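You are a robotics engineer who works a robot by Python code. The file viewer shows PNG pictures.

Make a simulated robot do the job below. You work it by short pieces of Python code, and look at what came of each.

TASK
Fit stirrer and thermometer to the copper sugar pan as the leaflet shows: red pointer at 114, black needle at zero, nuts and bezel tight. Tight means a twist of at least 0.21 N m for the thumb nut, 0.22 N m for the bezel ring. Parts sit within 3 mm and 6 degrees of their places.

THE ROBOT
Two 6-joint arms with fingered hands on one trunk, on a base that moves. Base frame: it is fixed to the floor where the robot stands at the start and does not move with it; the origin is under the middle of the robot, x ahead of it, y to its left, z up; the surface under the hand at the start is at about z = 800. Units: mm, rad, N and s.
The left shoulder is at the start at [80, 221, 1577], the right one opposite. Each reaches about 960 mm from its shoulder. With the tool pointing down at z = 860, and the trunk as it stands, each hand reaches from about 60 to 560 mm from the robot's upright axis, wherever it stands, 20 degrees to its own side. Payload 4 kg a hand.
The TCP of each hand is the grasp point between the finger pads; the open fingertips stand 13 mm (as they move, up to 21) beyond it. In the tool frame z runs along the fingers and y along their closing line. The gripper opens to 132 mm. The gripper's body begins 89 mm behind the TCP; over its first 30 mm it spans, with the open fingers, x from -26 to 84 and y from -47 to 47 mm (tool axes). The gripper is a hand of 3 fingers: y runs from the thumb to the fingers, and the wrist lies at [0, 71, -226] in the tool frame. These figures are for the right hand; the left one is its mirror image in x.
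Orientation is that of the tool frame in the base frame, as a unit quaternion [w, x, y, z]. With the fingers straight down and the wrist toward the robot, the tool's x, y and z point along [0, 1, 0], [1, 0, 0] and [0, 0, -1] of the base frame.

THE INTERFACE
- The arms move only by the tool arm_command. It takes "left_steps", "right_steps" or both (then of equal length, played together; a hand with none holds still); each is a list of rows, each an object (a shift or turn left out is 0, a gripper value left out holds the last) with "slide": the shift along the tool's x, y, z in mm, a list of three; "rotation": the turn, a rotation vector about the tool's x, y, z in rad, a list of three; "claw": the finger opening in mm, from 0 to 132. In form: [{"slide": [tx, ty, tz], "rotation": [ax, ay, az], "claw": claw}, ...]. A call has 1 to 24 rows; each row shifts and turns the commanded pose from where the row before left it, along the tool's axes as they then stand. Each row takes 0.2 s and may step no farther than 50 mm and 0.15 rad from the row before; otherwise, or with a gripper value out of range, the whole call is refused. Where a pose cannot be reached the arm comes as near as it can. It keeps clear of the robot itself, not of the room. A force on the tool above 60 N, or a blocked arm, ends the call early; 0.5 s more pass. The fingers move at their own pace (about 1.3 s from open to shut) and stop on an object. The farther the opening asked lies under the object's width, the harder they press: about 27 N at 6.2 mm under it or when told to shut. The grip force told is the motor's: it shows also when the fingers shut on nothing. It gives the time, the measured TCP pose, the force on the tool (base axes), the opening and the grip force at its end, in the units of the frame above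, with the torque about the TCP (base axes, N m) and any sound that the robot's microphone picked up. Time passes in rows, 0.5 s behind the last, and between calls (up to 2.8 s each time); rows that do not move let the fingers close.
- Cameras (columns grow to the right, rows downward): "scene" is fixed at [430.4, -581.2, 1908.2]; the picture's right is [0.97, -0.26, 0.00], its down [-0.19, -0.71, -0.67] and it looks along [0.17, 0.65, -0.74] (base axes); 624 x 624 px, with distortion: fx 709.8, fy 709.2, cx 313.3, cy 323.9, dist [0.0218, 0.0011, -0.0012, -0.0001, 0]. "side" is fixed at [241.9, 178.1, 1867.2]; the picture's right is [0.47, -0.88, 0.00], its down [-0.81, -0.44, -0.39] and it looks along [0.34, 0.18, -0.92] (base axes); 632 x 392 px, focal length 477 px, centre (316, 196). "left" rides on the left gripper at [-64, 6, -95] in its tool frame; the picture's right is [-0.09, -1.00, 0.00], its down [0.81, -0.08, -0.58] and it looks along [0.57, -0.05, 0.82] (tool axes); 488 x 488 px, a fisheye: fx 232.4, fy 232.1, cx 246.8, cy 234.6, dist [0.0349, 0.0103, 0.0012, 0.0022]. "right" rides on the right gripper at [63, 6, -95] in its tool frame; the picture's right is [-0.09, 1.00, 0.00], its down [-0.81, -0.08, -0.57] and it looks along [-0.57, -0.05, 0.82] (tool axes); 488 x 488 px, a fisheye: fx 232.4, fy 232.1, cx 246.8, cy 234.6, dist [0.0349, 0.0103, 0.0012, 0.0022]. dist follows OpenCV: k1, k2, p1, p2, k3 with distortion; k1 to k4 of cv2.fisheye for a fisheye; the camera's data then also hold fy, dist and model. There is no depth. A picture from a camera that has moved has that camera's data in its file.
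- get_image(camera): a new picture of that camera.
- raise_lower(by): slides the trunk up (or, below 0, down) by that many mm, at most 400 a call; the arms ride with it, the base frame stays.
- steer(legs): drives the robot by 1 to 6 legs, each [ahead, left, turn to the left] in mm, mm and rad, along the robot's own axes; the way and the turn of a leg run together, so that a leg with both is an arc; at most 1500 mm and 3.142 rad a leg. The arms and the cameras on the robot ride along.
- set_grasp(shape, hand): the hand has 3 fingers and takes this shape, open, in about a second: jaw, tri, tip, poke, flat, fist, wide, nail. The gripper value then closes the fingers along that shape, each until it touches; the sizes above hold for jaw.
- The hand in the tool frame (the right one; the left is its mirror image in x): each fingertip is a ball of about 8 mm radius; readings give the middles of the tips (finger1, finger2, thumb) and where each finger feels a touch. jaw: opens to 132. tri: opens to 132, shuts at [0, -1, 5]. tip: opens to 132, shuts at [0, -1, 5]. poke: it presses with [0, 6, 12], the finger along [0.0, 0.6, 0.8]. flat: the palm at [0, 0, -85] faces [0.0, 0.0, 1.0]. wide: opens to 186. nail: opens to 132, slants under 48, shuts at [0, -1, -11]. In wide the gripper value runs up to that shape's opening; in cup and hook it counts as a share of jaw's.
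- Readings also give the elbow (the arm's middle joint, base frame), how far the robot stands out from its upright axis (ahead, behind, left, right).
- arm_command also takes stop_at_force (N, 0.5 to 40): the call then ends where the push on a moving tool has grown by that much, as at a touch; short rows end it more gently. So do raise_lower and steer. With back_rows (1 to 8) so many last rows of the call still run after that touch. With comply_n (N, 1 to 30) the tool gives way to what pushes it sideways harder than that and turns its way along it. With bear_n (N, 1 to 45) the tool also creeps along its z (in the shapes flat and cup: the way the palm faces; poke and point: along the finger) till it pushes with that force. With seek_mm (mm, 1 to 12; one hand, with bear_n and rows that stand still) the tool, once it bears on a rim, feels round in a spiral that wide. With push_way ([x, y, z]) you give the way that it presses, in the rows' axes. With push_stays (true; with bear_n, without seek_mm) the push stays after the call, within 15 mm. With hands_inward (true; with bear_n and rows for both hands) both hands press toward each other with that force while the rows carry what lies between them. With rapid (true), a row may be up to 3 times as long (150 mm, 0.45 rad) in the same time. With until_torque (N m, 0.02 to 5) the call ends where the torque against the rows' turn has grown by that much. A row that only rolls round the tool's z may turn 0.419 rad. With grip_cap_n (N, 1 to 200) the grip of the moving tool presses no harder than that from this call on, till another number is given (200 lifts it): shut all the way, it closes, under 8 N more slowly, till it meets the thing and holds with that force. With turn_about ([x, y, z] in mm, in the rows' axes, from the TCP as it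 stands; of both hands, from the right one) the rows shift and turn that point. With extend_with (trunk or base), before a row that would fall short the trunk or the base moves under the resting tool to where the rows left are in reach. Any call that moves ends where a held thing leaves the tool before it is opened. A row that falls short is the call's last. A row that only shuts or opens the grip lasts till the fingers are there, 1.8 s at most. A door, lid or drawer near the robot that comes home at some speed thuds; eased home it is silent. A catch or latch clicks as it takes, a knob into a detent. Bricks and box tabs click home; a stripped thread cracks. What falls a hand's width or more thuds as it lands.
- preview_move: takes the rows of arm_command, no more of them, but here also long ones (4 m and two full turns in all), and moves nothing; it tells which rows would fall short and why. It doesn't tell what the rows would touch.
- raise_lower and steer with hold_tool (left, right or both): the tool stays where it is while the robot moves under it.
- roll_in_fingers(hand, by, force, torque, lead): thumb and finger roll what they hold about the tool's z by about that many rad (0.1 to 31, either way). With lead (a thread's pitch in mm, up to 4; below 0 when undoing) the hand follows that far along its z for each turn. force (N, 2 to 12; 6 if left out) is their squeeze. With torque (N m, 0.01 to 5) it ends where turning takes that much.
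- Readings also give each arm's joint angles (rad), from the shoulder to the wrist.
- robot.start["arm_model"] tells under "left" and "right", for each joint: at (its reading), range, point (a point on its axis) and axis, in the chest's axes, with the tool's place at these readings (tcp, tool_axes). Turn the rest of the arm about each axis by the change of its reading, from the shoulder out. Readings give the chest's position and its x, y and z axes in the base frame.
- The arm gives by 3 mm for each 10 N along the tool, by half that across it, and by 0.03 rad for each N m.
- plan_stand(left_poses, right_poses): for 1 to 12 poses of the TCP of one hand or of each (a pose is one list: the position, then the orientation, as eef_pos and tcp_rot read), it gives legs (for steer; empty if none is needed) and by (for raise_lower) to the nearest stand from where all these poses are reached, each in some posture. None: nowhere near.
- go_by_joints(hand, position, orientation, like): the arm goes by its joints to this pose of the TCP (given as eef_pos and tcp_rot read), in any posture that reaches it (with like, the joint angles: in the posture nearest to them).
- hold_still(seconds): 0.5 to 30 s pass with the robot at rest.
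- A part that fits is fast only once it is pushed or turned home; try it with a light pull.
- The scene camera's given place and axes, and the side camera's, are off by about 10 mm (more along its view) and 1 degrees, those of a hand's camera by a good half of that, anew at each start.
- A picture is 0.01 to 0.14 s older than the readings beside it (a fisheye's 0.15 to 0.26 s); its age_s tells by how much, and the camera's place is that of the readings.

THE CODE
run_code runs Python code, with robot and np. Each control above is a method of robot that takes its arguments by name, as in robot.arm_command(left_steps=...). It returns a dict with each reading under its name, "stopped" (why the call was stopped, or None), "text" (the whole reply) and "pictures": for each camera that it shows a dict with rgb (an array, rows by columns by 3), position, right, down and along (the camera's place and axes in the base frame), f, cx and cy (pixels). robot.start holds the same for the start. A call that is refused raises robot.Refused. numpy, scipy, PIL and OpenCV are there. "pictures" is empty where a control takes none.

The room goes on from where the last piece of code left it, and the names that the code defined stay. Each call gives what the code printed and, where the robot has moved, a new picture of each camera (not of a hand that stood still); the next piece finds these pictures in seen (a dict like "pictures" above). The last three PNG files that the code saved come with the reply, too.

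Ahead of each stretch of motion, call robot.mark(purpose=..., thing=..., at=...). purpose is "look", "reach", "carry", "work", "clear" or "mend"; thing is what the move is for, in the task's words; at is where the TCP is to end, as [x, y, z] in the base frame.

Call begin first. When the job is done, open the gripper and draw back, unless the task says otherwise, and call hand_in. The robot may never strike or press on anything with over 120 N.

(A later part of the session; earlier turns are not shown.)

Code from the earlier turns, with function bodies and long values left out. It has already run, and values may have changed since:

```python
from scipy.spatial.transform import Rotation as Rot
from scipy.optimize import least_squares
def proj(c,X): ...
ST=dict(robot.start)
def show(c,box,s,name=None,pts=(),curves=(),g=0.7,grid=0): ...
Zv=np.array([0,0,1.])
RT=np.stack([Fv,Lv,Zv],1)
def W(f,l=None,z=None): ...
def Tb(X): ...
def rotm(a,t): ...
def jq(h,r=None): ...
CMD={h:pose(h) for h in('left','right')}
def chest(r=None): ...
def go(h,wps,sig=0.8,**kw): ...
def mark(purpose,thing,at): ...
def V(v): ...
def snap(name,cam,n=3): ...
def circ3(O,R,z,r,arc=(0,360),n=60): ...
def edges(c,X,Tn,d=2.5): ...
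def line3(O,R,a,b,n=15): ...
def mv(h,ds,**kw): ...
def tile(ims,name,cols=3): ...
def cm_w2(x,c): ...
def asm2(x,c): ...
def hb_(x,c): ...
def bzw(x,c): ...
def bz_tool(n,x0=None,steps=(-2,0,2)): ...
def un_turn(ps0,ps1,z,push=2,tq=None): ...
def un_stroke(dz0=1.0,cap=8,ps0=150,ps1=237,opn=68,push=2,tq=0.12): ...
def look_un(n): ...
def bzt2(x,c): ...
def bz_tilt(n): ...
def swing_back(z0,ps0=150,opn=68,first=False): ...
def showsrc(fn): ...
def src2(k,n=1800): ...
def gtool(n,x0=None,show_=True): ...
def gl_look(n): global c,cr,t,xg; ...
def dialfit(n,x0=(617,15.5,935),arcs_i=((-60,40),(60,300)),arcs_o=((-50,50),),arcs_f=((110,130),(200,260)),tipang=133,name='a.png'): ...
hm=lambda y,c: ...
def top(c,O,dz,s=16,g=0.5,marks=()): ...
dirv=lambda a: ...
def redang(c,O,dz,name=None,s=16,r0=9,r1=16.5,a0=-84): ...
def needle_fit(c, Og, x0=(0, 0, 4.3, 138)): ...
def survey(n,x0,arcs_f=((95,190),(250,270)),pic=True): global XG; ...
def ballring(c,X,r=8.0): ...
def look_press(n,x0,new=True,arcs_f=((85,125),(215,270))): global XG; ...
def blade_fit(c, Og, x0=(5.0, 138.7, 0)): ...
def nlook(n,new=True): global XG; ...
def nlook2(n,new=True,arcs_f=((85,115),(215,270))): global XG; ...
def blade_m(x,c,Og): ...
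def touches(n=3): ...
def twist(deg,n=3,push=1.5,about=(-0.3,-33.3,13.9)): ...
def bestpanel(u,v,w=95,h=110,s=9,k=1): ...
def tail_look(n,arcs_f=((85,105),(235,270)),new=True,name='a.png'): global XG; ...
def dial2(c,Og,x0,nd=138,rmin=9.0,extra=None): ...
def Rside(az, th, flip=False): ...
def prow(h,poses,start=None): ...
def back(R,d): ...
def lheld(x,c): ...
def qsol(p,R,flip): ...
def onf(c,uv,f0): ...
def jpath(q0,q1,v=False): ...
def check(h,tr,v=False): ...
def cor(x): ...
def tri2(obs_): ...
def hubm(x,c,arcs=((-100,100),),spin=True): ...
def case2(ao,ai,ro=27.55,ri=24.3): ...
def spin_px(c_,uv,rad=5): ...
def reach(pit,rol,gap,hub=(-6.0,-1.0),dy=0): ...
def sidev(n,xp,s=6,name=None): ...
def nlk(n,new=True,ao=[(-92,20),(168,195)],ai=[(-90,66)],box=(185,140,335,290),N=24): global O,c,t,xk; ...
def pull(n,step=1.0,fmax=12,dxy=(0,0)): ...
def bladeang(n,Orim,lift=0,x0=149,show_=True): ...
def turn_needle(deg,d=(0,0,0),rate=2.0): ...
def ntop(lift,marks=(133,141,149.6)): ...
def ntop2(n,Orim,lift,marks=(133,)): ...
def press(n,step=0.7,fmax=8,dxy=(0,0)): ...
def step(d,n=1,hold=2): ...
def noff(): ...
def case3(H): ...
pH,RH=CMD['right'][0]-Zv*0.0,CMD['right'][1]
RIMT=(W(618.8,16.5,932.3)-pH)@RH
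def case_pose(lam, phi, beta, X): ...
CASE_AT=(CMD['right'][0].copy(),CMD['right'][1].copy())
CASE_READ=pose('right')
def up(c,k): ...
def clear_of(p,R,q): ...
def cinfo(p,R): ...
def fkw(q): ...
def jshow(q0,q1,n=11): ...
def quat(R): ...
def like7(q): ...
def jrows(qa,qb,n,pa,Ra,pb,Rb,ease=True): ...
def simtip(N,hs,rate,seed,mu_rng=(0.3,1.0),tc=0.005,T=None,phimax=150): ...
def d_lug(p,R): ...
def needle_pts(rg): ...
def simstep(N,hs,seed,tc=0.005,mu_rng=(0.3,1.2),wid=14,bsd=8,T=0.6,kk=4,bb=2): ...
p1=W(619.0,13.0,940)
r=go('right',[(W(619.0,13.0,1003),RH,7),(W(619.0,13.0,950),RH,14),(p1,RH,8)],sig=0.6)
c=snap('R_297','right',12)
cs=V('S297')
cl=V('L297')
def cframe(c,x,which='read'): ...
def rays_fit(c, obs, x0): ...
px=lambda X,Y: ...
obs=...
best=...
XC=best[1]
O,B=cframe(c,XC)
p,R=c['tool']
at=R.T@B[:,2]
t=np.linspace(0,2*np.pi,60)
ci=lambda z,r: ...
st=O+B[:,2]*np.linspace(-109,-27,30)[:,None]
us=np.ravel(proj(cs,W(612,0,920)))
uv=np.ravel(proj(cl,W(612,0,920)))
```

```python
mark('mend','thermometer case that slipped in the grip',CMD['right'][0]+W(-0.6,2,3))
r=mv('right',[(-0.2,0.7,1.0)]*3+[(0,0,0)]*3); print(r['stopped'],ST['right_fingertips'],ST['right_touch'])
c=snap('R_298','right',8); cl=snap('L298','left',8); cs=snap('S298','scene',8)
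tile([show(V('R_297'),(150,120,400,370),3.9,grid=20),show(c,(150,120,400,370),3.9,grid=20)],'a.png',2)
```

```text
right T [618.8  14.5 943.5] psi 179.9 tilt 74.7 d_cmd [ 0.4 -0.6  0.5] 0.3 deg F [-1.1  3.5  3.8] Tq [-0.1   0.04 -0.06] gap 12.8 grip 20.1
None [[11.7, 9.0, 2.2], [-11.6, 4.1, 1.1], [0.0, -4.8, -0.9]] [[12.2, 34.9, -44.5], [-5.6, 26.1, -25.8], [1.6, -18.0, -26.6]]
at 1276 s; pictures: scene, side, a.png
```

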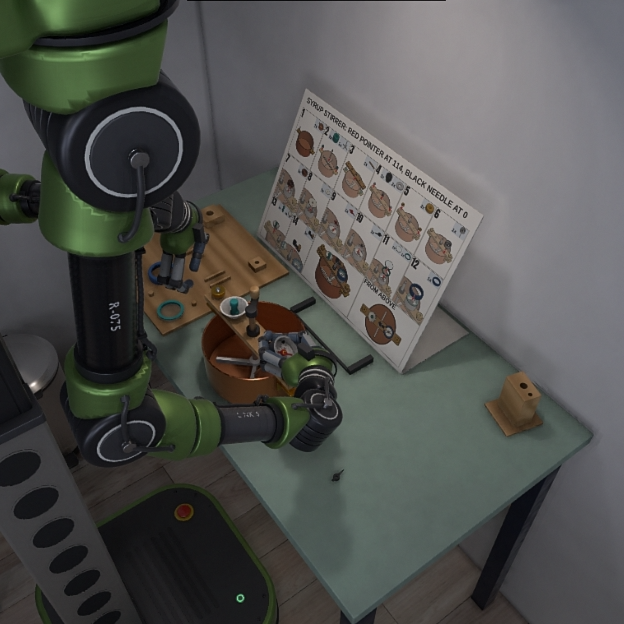

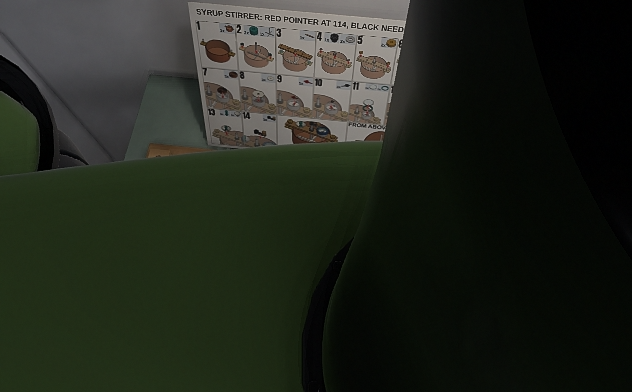

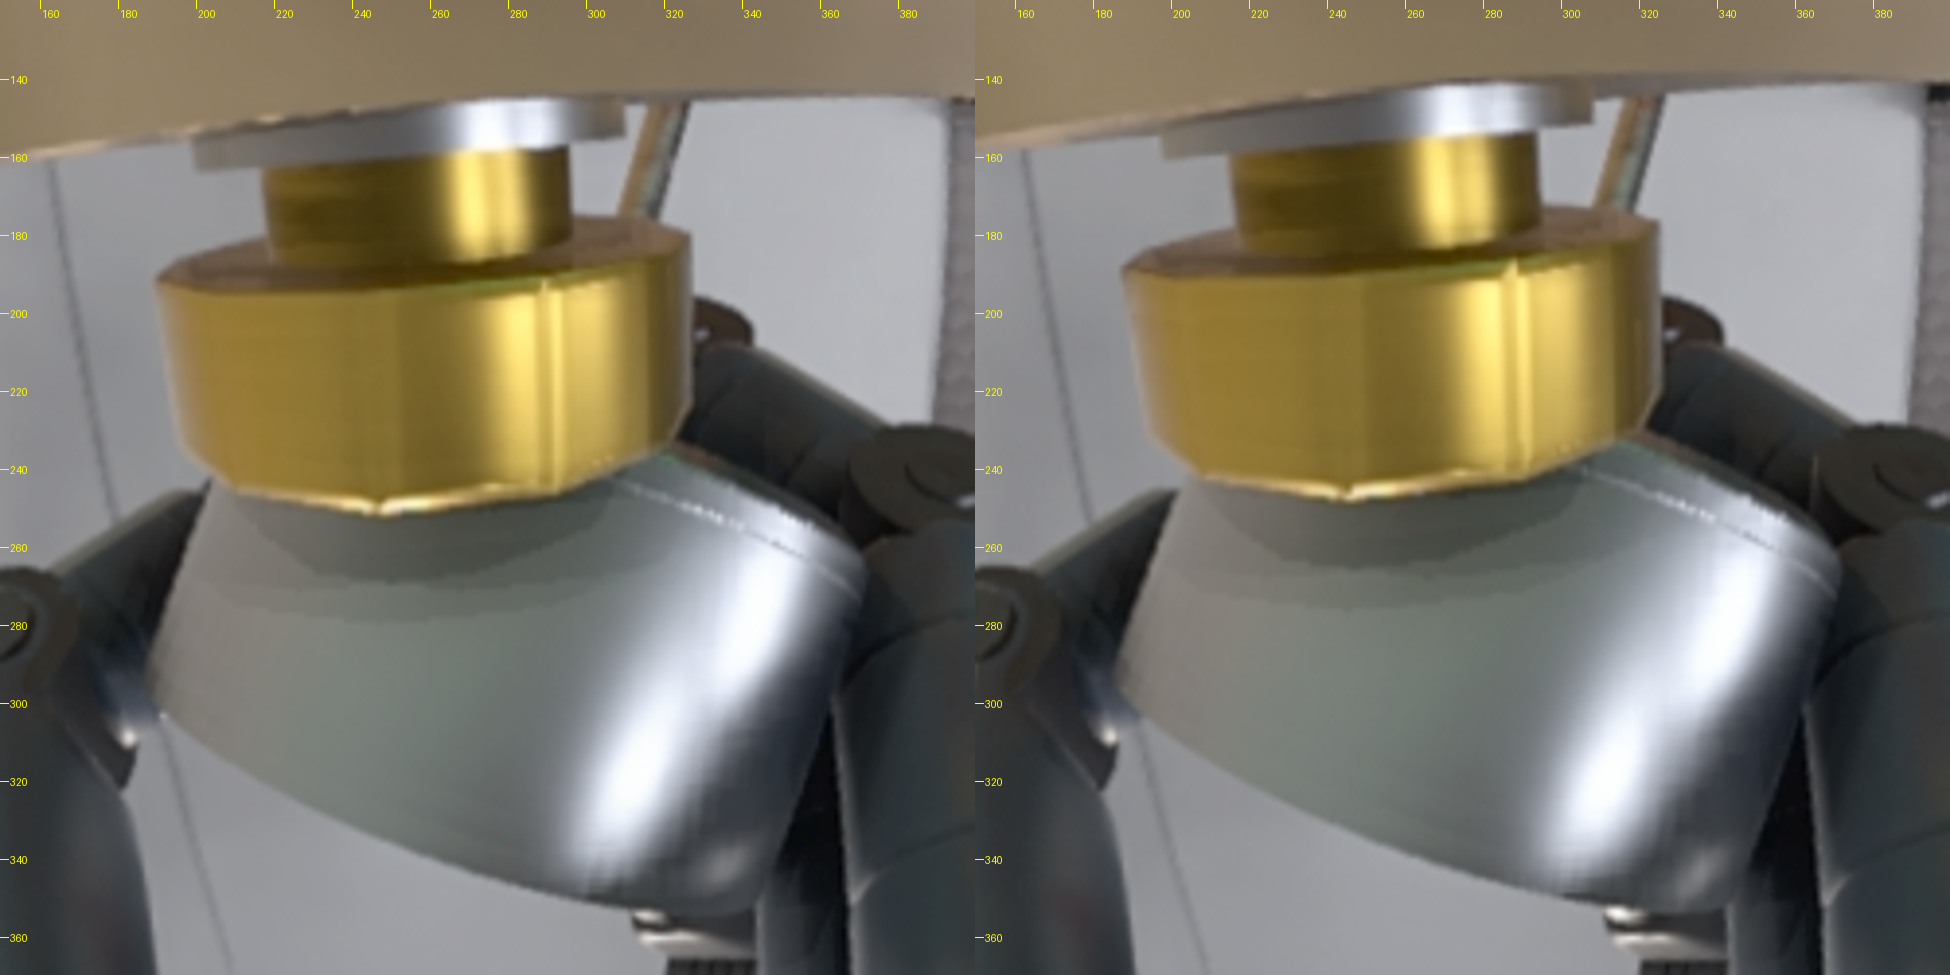

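```python
r=mv('right',[(-0.2,0.6,1.0)]*3+[(0,0,0)]*3); print(r['stopped'],ST['right_fingertips'],ST['right_touch'])
c=snap('R_299','right',8); cl=snap('L299','left',8); cs=snap('S299','scene',8)
tile([show(V('R_298'),(150,120,400,370),3.9,grid=20),show(c,(150,120,400,370),3.9,grid=20)],'a.png',2)
```

```text
right T [618.5  15.1 947.8] psi 179.9 tilt 74.9 d_cmd [ 0.7 -1.8  1.8] 0.1 deg F [ 1.2 -0.4 -1.7] Tq [ 0.04  0.02 -0.03] gap 12.4 grip 19.4
None [[11.7, 9.0, 2.2], [-11.6, 4.1, 1.1], [-0.1, -4.9, -0.7]] [[12.5, 34.4, -43.8], [-5.3, 24.9, -26.8], [1.1, -17.9, -25.4]]
at 1277 s; pictures: scene, right, side, a.png
```

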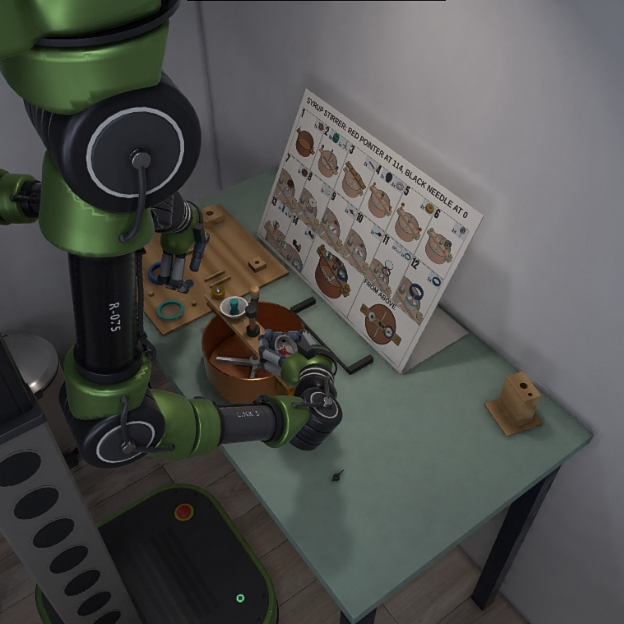

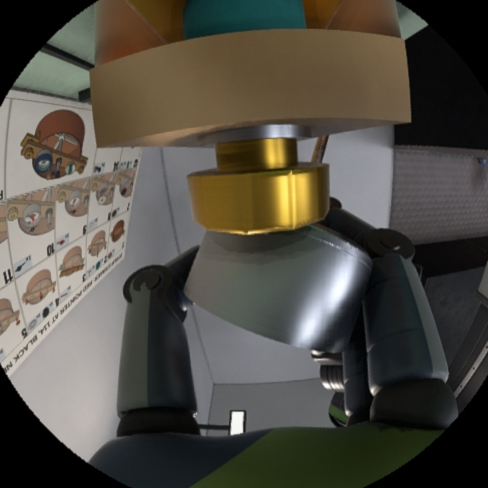

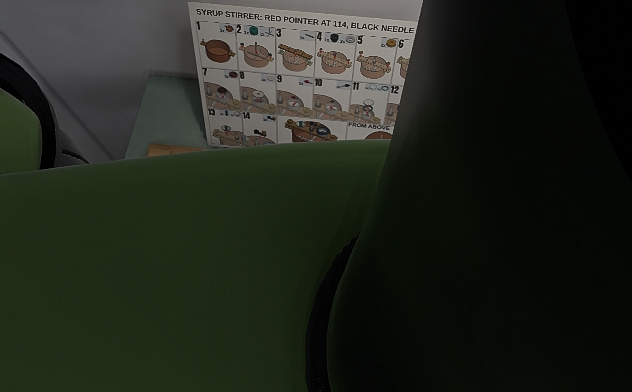

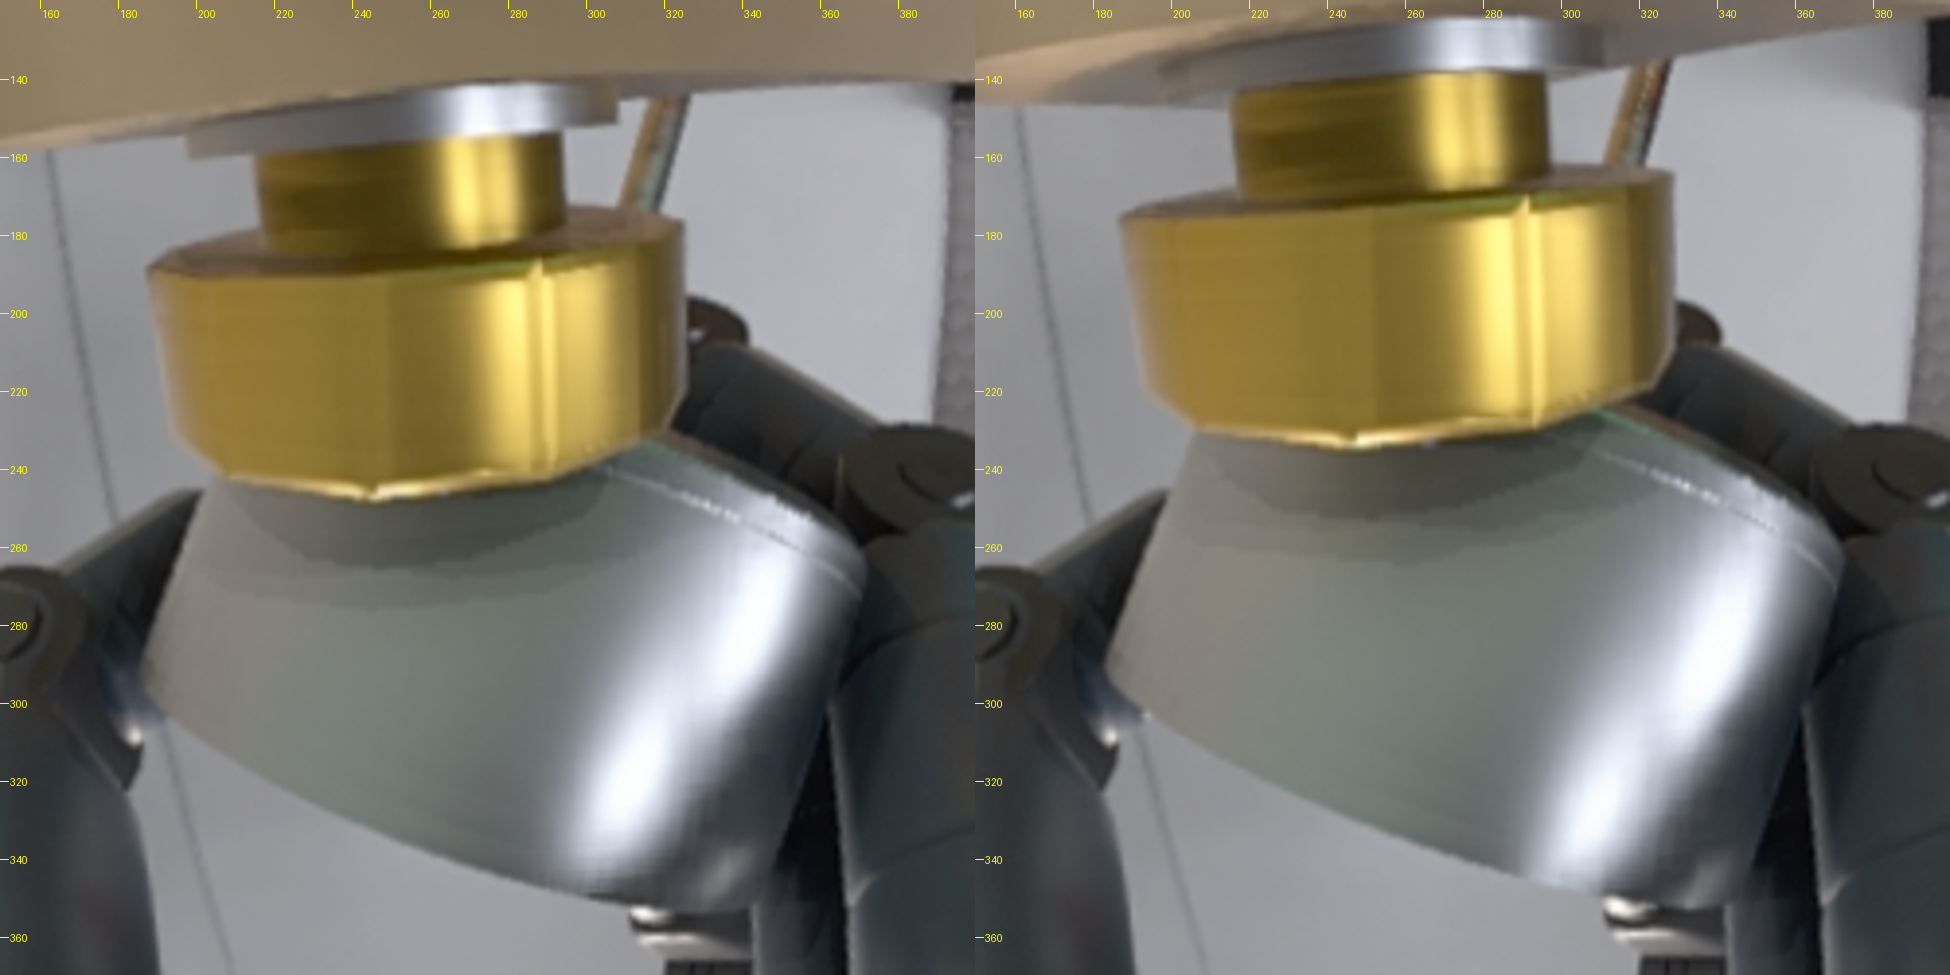

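```python
r=mv('right',[(-0.5,0,2),(-1,0,4),(-1,0,5),(-0.5,0,5),(0,0,4)]); print(r['stopped'],ST['right_fingertips'],ST['right_touch'])
c=snap('R_300','right',10); cl=snap('L300','left',8); cs=snap('S300','scene',8)
tile([show(V('R_299'),(150,90,400,370),3.9,grid=20),show(c,(150,90,400,370),3.9,grid=20)],'a.png',2)
```

```text
right T [614.9  16.1 966.9] psi 179.9 tilt 74.9 d_cmd [ 0.1 -0.8  0.9] 0.1 deg F [ 0.5 -0.  -0.6] Tq [ 0.05 -0.03 -0.03] gap 11.6 grip 20.4
None [[12.4, 7.6, 2.2], [-12.0, 3.0, 1.2], [-0.4, -4.0, -2.4]] [[12.1, 33.6, -43.9], [-5.7, 24.3, -28.2], [2.2, -17.7, -26.0]]
at 1279 s; pictures: scene, right, side, a.png
```

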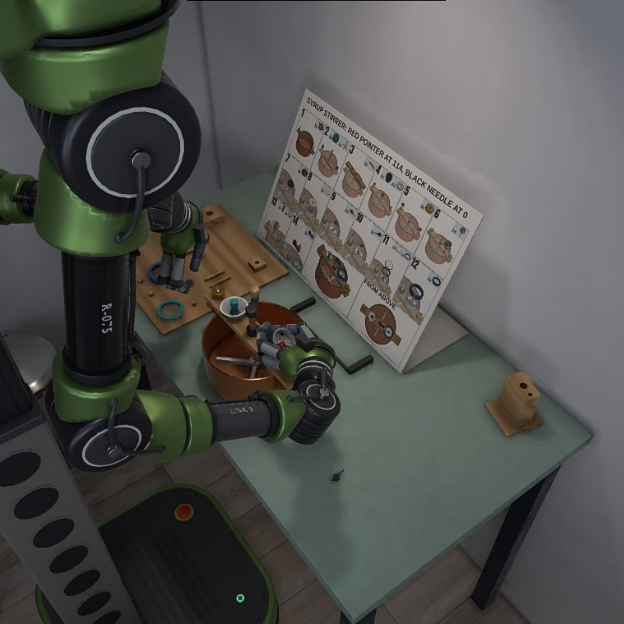

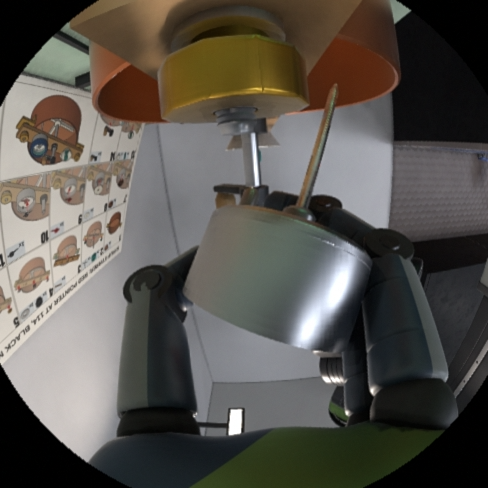

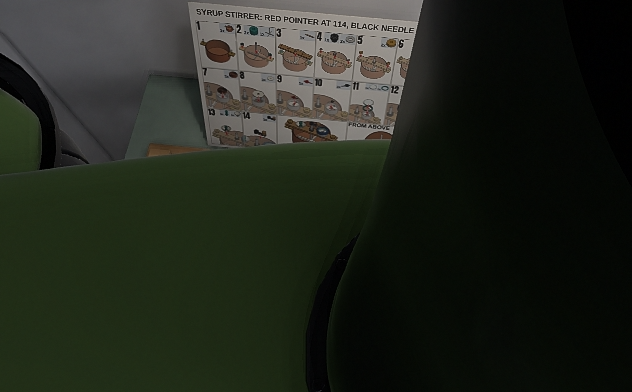

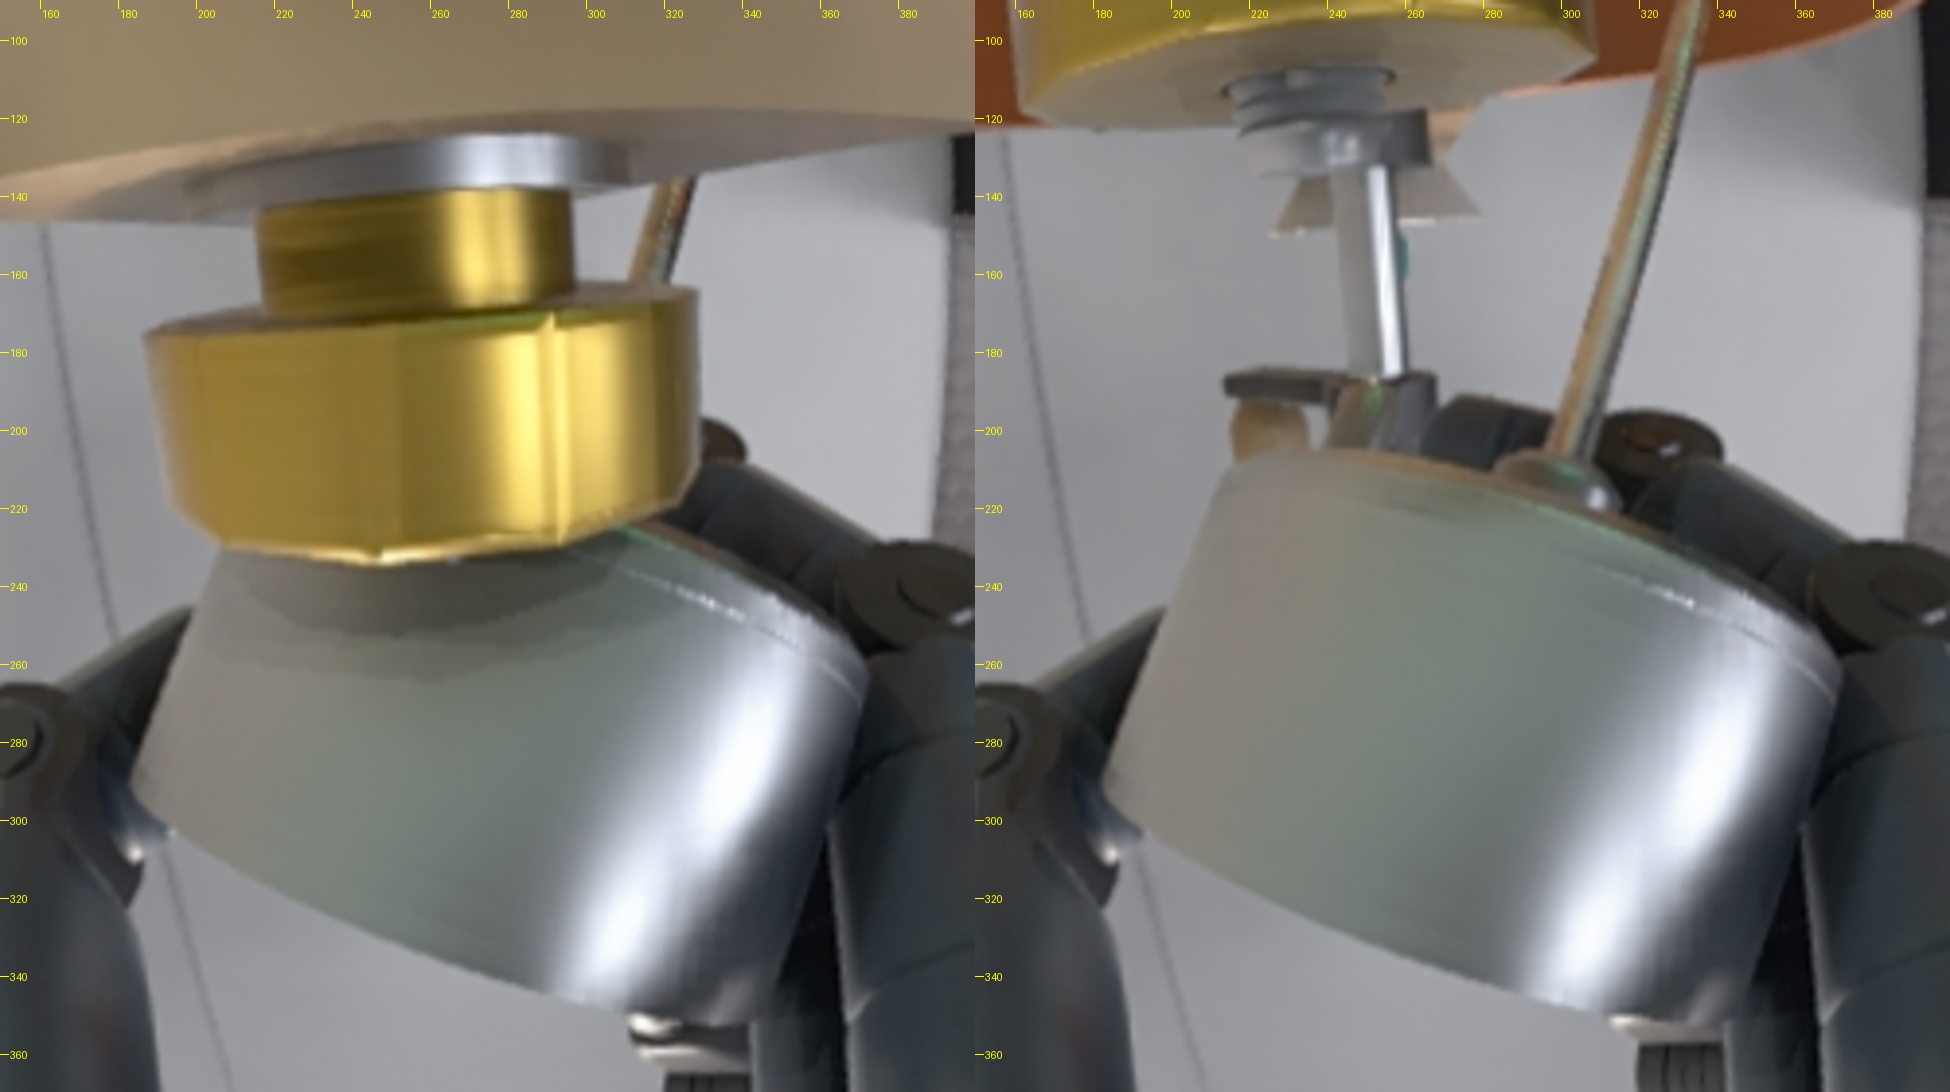

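```python
c=V('R_300'); cl=V('L300'); cs=V('S300')
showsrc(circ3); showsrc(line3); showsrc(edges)
show(c,(170,70,390,370),4.4,'a.png',g=0.55,grid=10)
us=np.ravel(proj(cs,W(612,-15,960))); uv=np.ravel(proj(cl,W(605,-10,940)))
tile([show(cs,(us[0]-30,us[1]-30,us[0]+30,us[1]+30),16.5,grid=10),show(cl,(uv[0]-55,uv[1]-55,uv[0]+55,uv[1]+55),9,grid=10)],'b.png',2)
```

```text
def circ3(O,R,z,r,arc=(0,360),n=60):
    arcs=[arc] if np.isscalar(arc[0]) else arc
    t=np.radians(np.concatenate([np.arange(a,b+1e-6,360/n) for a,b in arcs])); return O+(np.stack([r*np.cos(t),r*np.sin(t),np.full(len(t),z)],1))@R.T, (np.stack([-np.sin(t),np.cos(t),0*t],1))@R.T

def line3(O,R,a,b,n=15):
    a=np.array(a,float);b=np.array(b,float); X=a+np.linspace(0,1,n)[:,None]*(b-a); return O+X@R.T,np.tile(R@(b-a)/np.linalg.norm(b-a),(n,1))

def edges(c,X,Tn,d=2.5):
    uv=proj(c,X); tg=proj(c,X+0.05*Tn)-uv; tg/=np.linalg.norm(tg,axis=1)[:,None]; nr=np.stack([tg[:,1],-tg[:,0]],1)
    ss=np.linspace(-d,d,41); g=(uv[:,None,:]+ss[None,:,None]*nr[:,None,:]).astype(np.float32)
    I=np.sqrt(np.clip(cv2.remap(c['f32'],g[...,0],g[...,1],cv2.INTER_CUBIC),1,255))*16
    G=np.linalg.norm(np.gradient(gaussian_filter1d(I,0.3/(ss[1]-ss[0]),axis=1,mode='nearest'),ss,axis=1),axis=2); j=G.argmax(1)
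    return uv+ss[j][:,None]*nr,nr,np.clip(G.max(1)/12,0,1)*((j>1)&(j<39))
at 1279 s; pictures: a.png, b.png
```

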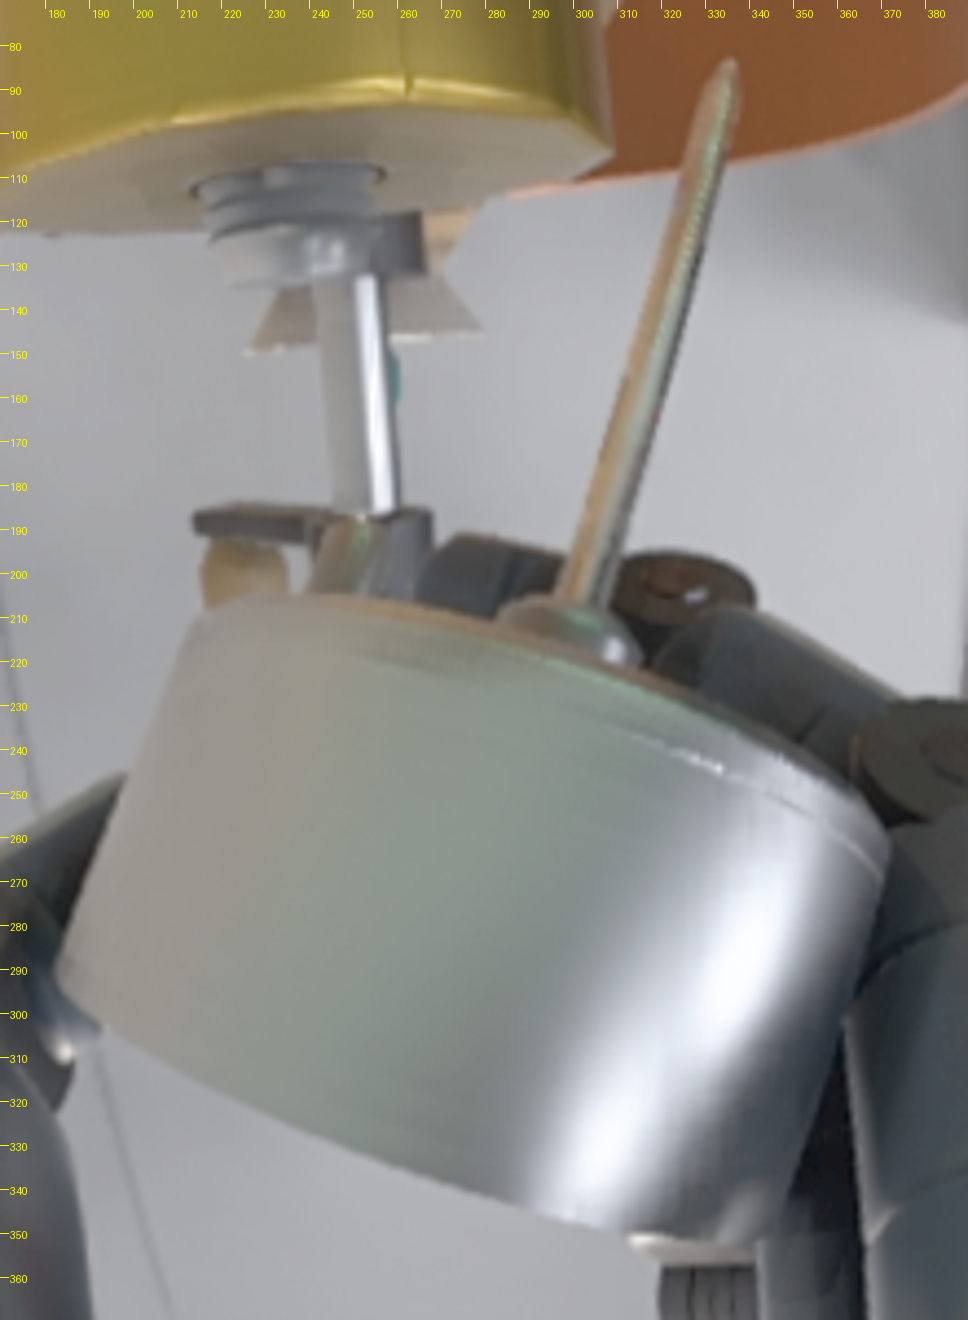

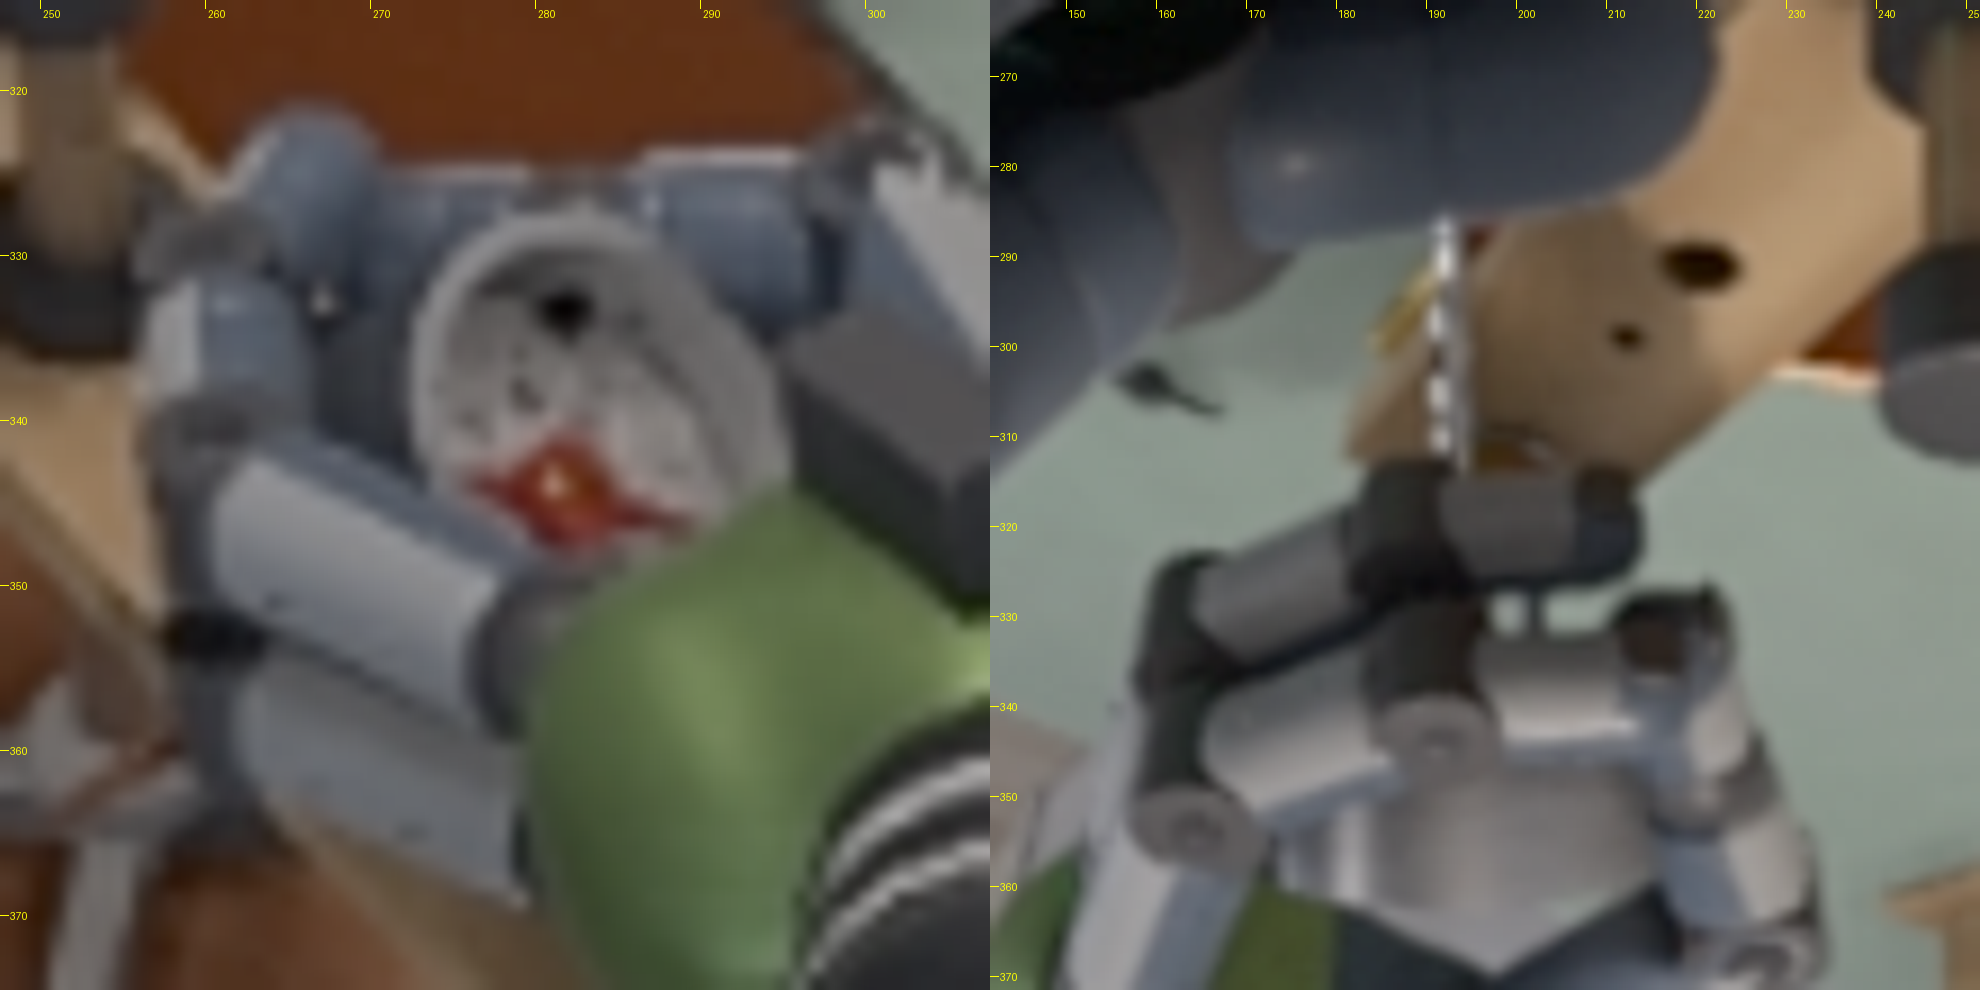

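```python
B0=RH.T@RT
def cfr(c,x):
    p,R=c['tool']; return p+R@x[:3],R@Rot.from_rotvec(np.radians([0,x[3],x[4]])).as_matrix()@B0@rotm(Zv,np.radians(x[5]))
def ccurves(c,x,dm):
    H,L,BL,PL=dm; O,B=cfr(c,x); t=np.linspace(0,2*np.pi,240); ci=lambda z,r:O+B[:,2]*z+r*(np.outer(np.cos(t),B[:,0])+np.outer(np.sin(t),B[:,1]))
    a=B[:,2]; v=c['position']-O; v=v-a*(v@a); D=np.linalg.norm(v); e1=v/D; e2=np.cross(a,e1); ca=28.4/D; zz=np.linspace(-H-3,3,40)[:,None]
    return dict(rim=proj(c,ci(0,28.4)),bot=proj(c,ci(-H,28.4)),sil=np.r_[proj(c,O+a*zz+28.4*(ca*e1+np.sqrt(1-ca*ca)*e2)),proj(c,O+a*zz+28.4*(ca*e1-np.sqrt(1-ca*ca)*e2))],stem=proj(c,O+a*np.linspace(-L,-H,80)[:,None]),
        tip=proj(c,(O-a*L)[None]),boss=proj(c,(O-a*(H+BL))[None]),pin=proj(c,(O-20.8*B[:,1]-a*(H+PL))[None]))
def cres(cv,obs):
    out=[]
    for k,u,v in obs:
        P_=cv[k]; q=np.array([u,v])
        if len(P_)==1: out+=list(P_[0]-q); continue
        i=int(np.clip(np.linalg.norm(P_-q,axis=1).argmin(),0,len(P_)-2)); 
        if k=='sil' and i==39: i=38
        t=P_[i+1]-P_[i]; t/=np.linalg.norm(t); e=q-P_[i]; out.append(t[0]*e[1]-t[1]*e[0])
    return np.array(out)
px=lambda X,Y:(170+(X+.5)/4.4-.5,70+(Y+.5)/4.4-.5)
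o300=[('rim',*px(*a)) for a in[(75,1005),(105,1032),(200,1090),(300,1137),(400,1177),(500,1208),(620,1235),(720,1243)]]+[('sil',*px(*a)) for a in[(165,685),(128,775),(75,915),(880,905),(843,1020),(795,1160)]]+[('bot',*px(*a)) for a in[(225,600),(280,592),(400,599),(490,620),(650,673),(740,720),(850,790)]]+[('stem',*px(*a)) for a in[(702,165),(655,340),(610,505),(590,570)]]+[('tip',*px(732,58)),('pin',*px(362,520))]
px=lambda X,Y:(190+(X-1232+.5)/4.4-.5,20+(Y+.5)/4.4-.5)
o291=[('rim',*px(*a)) for a in[(1340,1072),(1400,1103),(1480,1119),(1560,1118),(1650,1101),(1730,1068),(1775,1030)]]+[('sil',*px(*a)) for a in[(1297,870),(1312,980),(1796,830),(1796,930)]]+[('bot',*px(*a)) for a in[(1300,803),(1360,772),(1450,750),(1650,737),(1740,745),(1400,852),(1550,848),(1700,818)]]+[('stem',*px(*a)) for a in[(1475,200),(1497,400),(1520,620)]]+[('tip',*px(1467,68)),('pin',*px(1543,720))]
c291=V('R_291')
def f(z): return np.r_[cres(ccurves(c291,z[:6],z[12:]),o291),cres(ccurves(c,z[6:12],z[12:]),o300),(z[14]-12)*.1]
s=least_squares(f,np.r_[RIMT,0,0,0,-2,1,-47,-18,25,20,26.7,109,12,9],loss='soft_l1'); z=s.x; print(z.round(2)); print(s.fun.round(1)); DM=z[12:]; XC=z[6:12]
O,B=cfr(c,XC); print('rim',Tb(O).round(1),'axis',Tb(B[:,2]).round(3),'tip',Tb(O-DM[1]*B[:,2]).round(1)); p,R=c['tool']; print('case axes in tool\n',(R.T@B).round(3))
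for t in ST['right_touch']:
    at=R.T@B[:,2]; v=np.array(t)-XC[:3]; h_=v@at; rad=v-h_*at; print('touch: below rim %.1f radius %.1f'%(-h_,np.linalg.norm(rad)))
cv=ccurves(c,XC,DM); t=np.linspace(0,2*np.pi,60); ci=lambda z,r:O+B[:,2]*z+r*(np.outer(np.cos(t),B[:,0])+np.outer(np.sin(t),B[:,1])); st=O+B[:,2]*np.linspace(-DM[1],-27,30)[:,None]
key=np.array([O+B[:,0]*r_-B[:,2]*13 for r_ in np.arange(14,25.)]); red=np.array([O+(B[:,0]*np.cos(np.radians(-85))+B[:,1]*np.sin(np.radians(-85)))*r_-B[:,2]*12 for r_ in np.arange(0,21.)])
tile([show(c,(150,70,400,370),2.4,curves=[cv['rim'][::3],cv['bot'][::3],cv['stem'][::3]]),show(cs,(us[0]-25,us[1]-30,us[0]+25,us[1]+30),12,curves=[proj(cs,ci(0,28.4)),proj(cs,key),proj(cs,red)]),show(cl,(uv[0]-50,uv[1]-60,uv[0]+50,uv[1]+60),6,curves=[proj(cl,ci(0,28.4)),proj(cl,st)])],'a.png',3)
```

```text
[-13.53   1.     2.75   0.43  -1.09  -3.21  -0.73  -1.12 -51.49 -29.01  27.46  69.7   27.88 110.69  12.     9.89]
[-0.6 -0.  -0.1  0.2  0.8  1.1  0.9  0.   0.9 -2.  -1.9  0.7  0.1 -0.1  0.2 -0.2 -0.7 -0.8  0.5  0.3  0.3  0.1 -1.4  0.1  0.   0.2  0.5 -0.1 -0.4
 -0.3 -0.5 -0.3  0.   0.7 -0.3 -0.1 -0.2 -0.7  0.2  0.6 -1.  -0.1  1.5  1.4  1.1 -0.5 -1.3  0.4  0.4 -0.1 -0.  -0.3 -0.  -0.  -0.2  0. ]
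rim [615.9 -32.7 980. ] axis [ 0.4  -0.49  0.77] tip [572.1  22.  894.3]
case axes in tool
 [[-0.46 -0.64 -0.62]
 [-0.52  0.76 -0.4 ]
 [ 0.72  0.14 -0.68]]
touch: below rim 26.8 radius 26.6
touch: below rim 22.8 radius 26.4
touch: below rim 12.5 radius 27.9
at 1279 s; pictures: a.png
```

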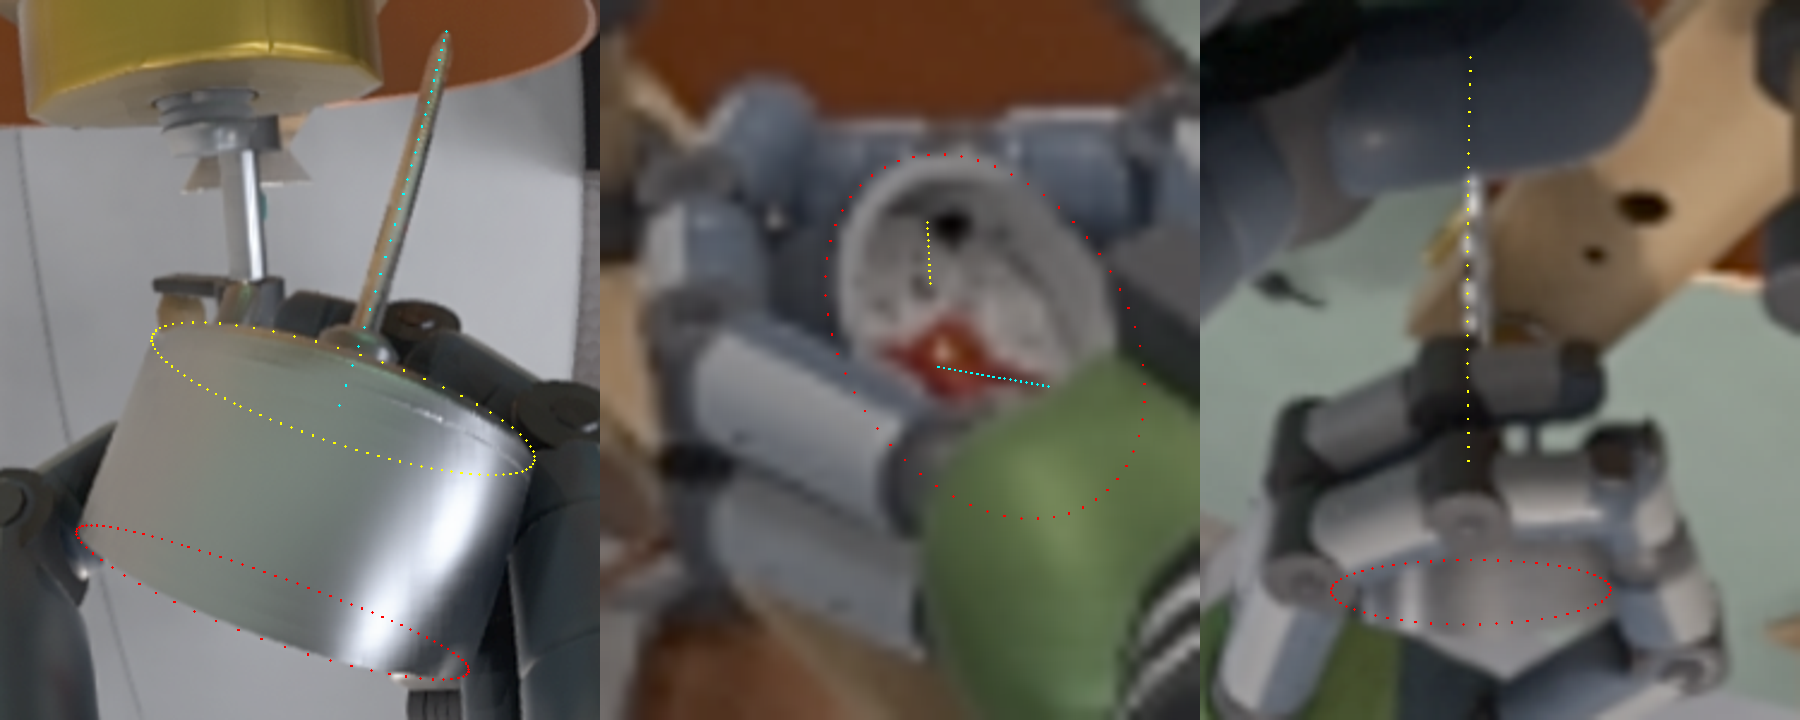

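```python
pc,Rc=chest(); q_=jq('right'); print(q_)
def hand_for(tipT,yaw,x=None):
    x=XC if x is None else x; Bt=Rot.from_rotvec(np.radians([0,x[3],x[4]])).as_matrix()@B0@rotm(Zv,np.radians(x[5])); Bw=RT@rotm(Zv,np.radians(yaw)); R=Bw@Bt.T
    return W(tipT)+Zv*DM[1]-R@x[:3],R
for yaw in (70,50,30,15,0,-15):
    for zt in (925,860):
        p,R=hand_for((618.5,16.5,zt),yaw); a,b=qsol(p,R,True),qsol(p,R,False)
        print(yaw,zt,Tb(p).round(0),'z',Tb(R[:,2]).round(2),'flip %.2f'%a[0],a[1].round(2),'unflip %.2f'%b[0],b[1].round(2))
```

```text
[ 0.11 -0.35  1.44 -1.47  0.95 -0.63]
70 925 [ 624.   53. 1000.] z [ 0.11  0.73 -0.68] flip 0.69 [-0.29 -0.47  1.83 -1.76  0.53 -0.82] unflip 0.68 [-0.29 -0.47  1.83  1.39 -0.53  2.32]
70 860 [624.  53. 935.] z [ 0.11  0.73 -0.68] flip 0.75 [-0.29 -0.4   1.59 -1.44  0.52 -1.18] unflip 0.75 [-0.29 -0.4   1.59  1.7  -0.52  1.96]
50 925 [ 636.   49. 1000.] z [ 0.35  0.64 -0.68] flip 0.62 [-0.58 -0.53  1.87  1.95  0.1   1.92] unflip 0.62 [-0.58 -0.53  1.87 -1.19 -0.1  -1.23]
50 860 [636.  49. 935.] z [ 0.35  0.64 -0.68] flip -0.01 [-0.58 -0.46  1.62  0.6   0.17 -3.02] unflip 0.33 [-0.58 -0.46  1.62 -2.54 -0.17  0.13]
30 925 [ 646.   41. 1000.] z [ 0.55  0.48 -0.68] flip 0.65 [-0.9  -0.5   1.85  1.73  0.75  2.3 ] unflip 0.65 [-0.9  -0.5   1.85 -1.41 -0.75 -0.84]
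30 860 [646.  41. 935.] z [ 0.55  0.48 -0.68] flip 0.44 [-0.9  -0.43  1.6   1.54  0.74  2.56] unflip 0.72 [-0.9  -0.43  1.6  -1.6  -0.74 -0.58]
15 925 [ 652.   33. 1000.] z [ 0.66  0.32 -0.68] flip 0.64 [-1.06 -0.42  1.81  1.78  1.16  2.36] unflip 0.73 [-1.06 -0.42  1.81 -1.36 -1.16 -0.78]
15 860 [652.  33. 935.] z [ 0.66  0.32 -0.68] flip 0.44 [-1.06 -0.36  1.56  1.7   1.13  2.56] unflip 0.79 [-1.06 -0.36  1.56 -1.44 -1.13 -0.58]
0 925 [ 655.   24. 1000.] z [ 0.72  0.14 -0.68] flip 0.51 [-1.14 -0.32  1.74  1.83  1.5   2.41] unflip 0.51 [-1.14 -0.32  1.74 -1.31 -1.5  -0.73]
0 860 [655.  24. 935.] z [ 0.72  0.14 -0.68] flip 0.41 [-1.14 -0.26  1.49  1.81  1.45  2.59] unflip 0.56 [-1.14 -0.26  1.49 -1.33 -1.45 -0.55]
-15 925 [ 656.   15. 1000.] z [ 0.73 -0.05 -0.68] flip 0.24 [-1.16 -0.21  1.65  1.88  1.77  2.47] unflip 0.24 [-1.16 -0.21  1.65 -1.27 -1.77 -0.67]
-15 860 [656.  15. 935.] z [ 0.73 -0.05 -0.68] flip 0.30 [-1.16 -0.15  1.39  1.91  1.71  2.66] unflip 0.30 [-1.16 -0.15  1.39 -1.23 -1.71 -0.49]
at 1279 s; pictures: none, as the robot has not moved
```

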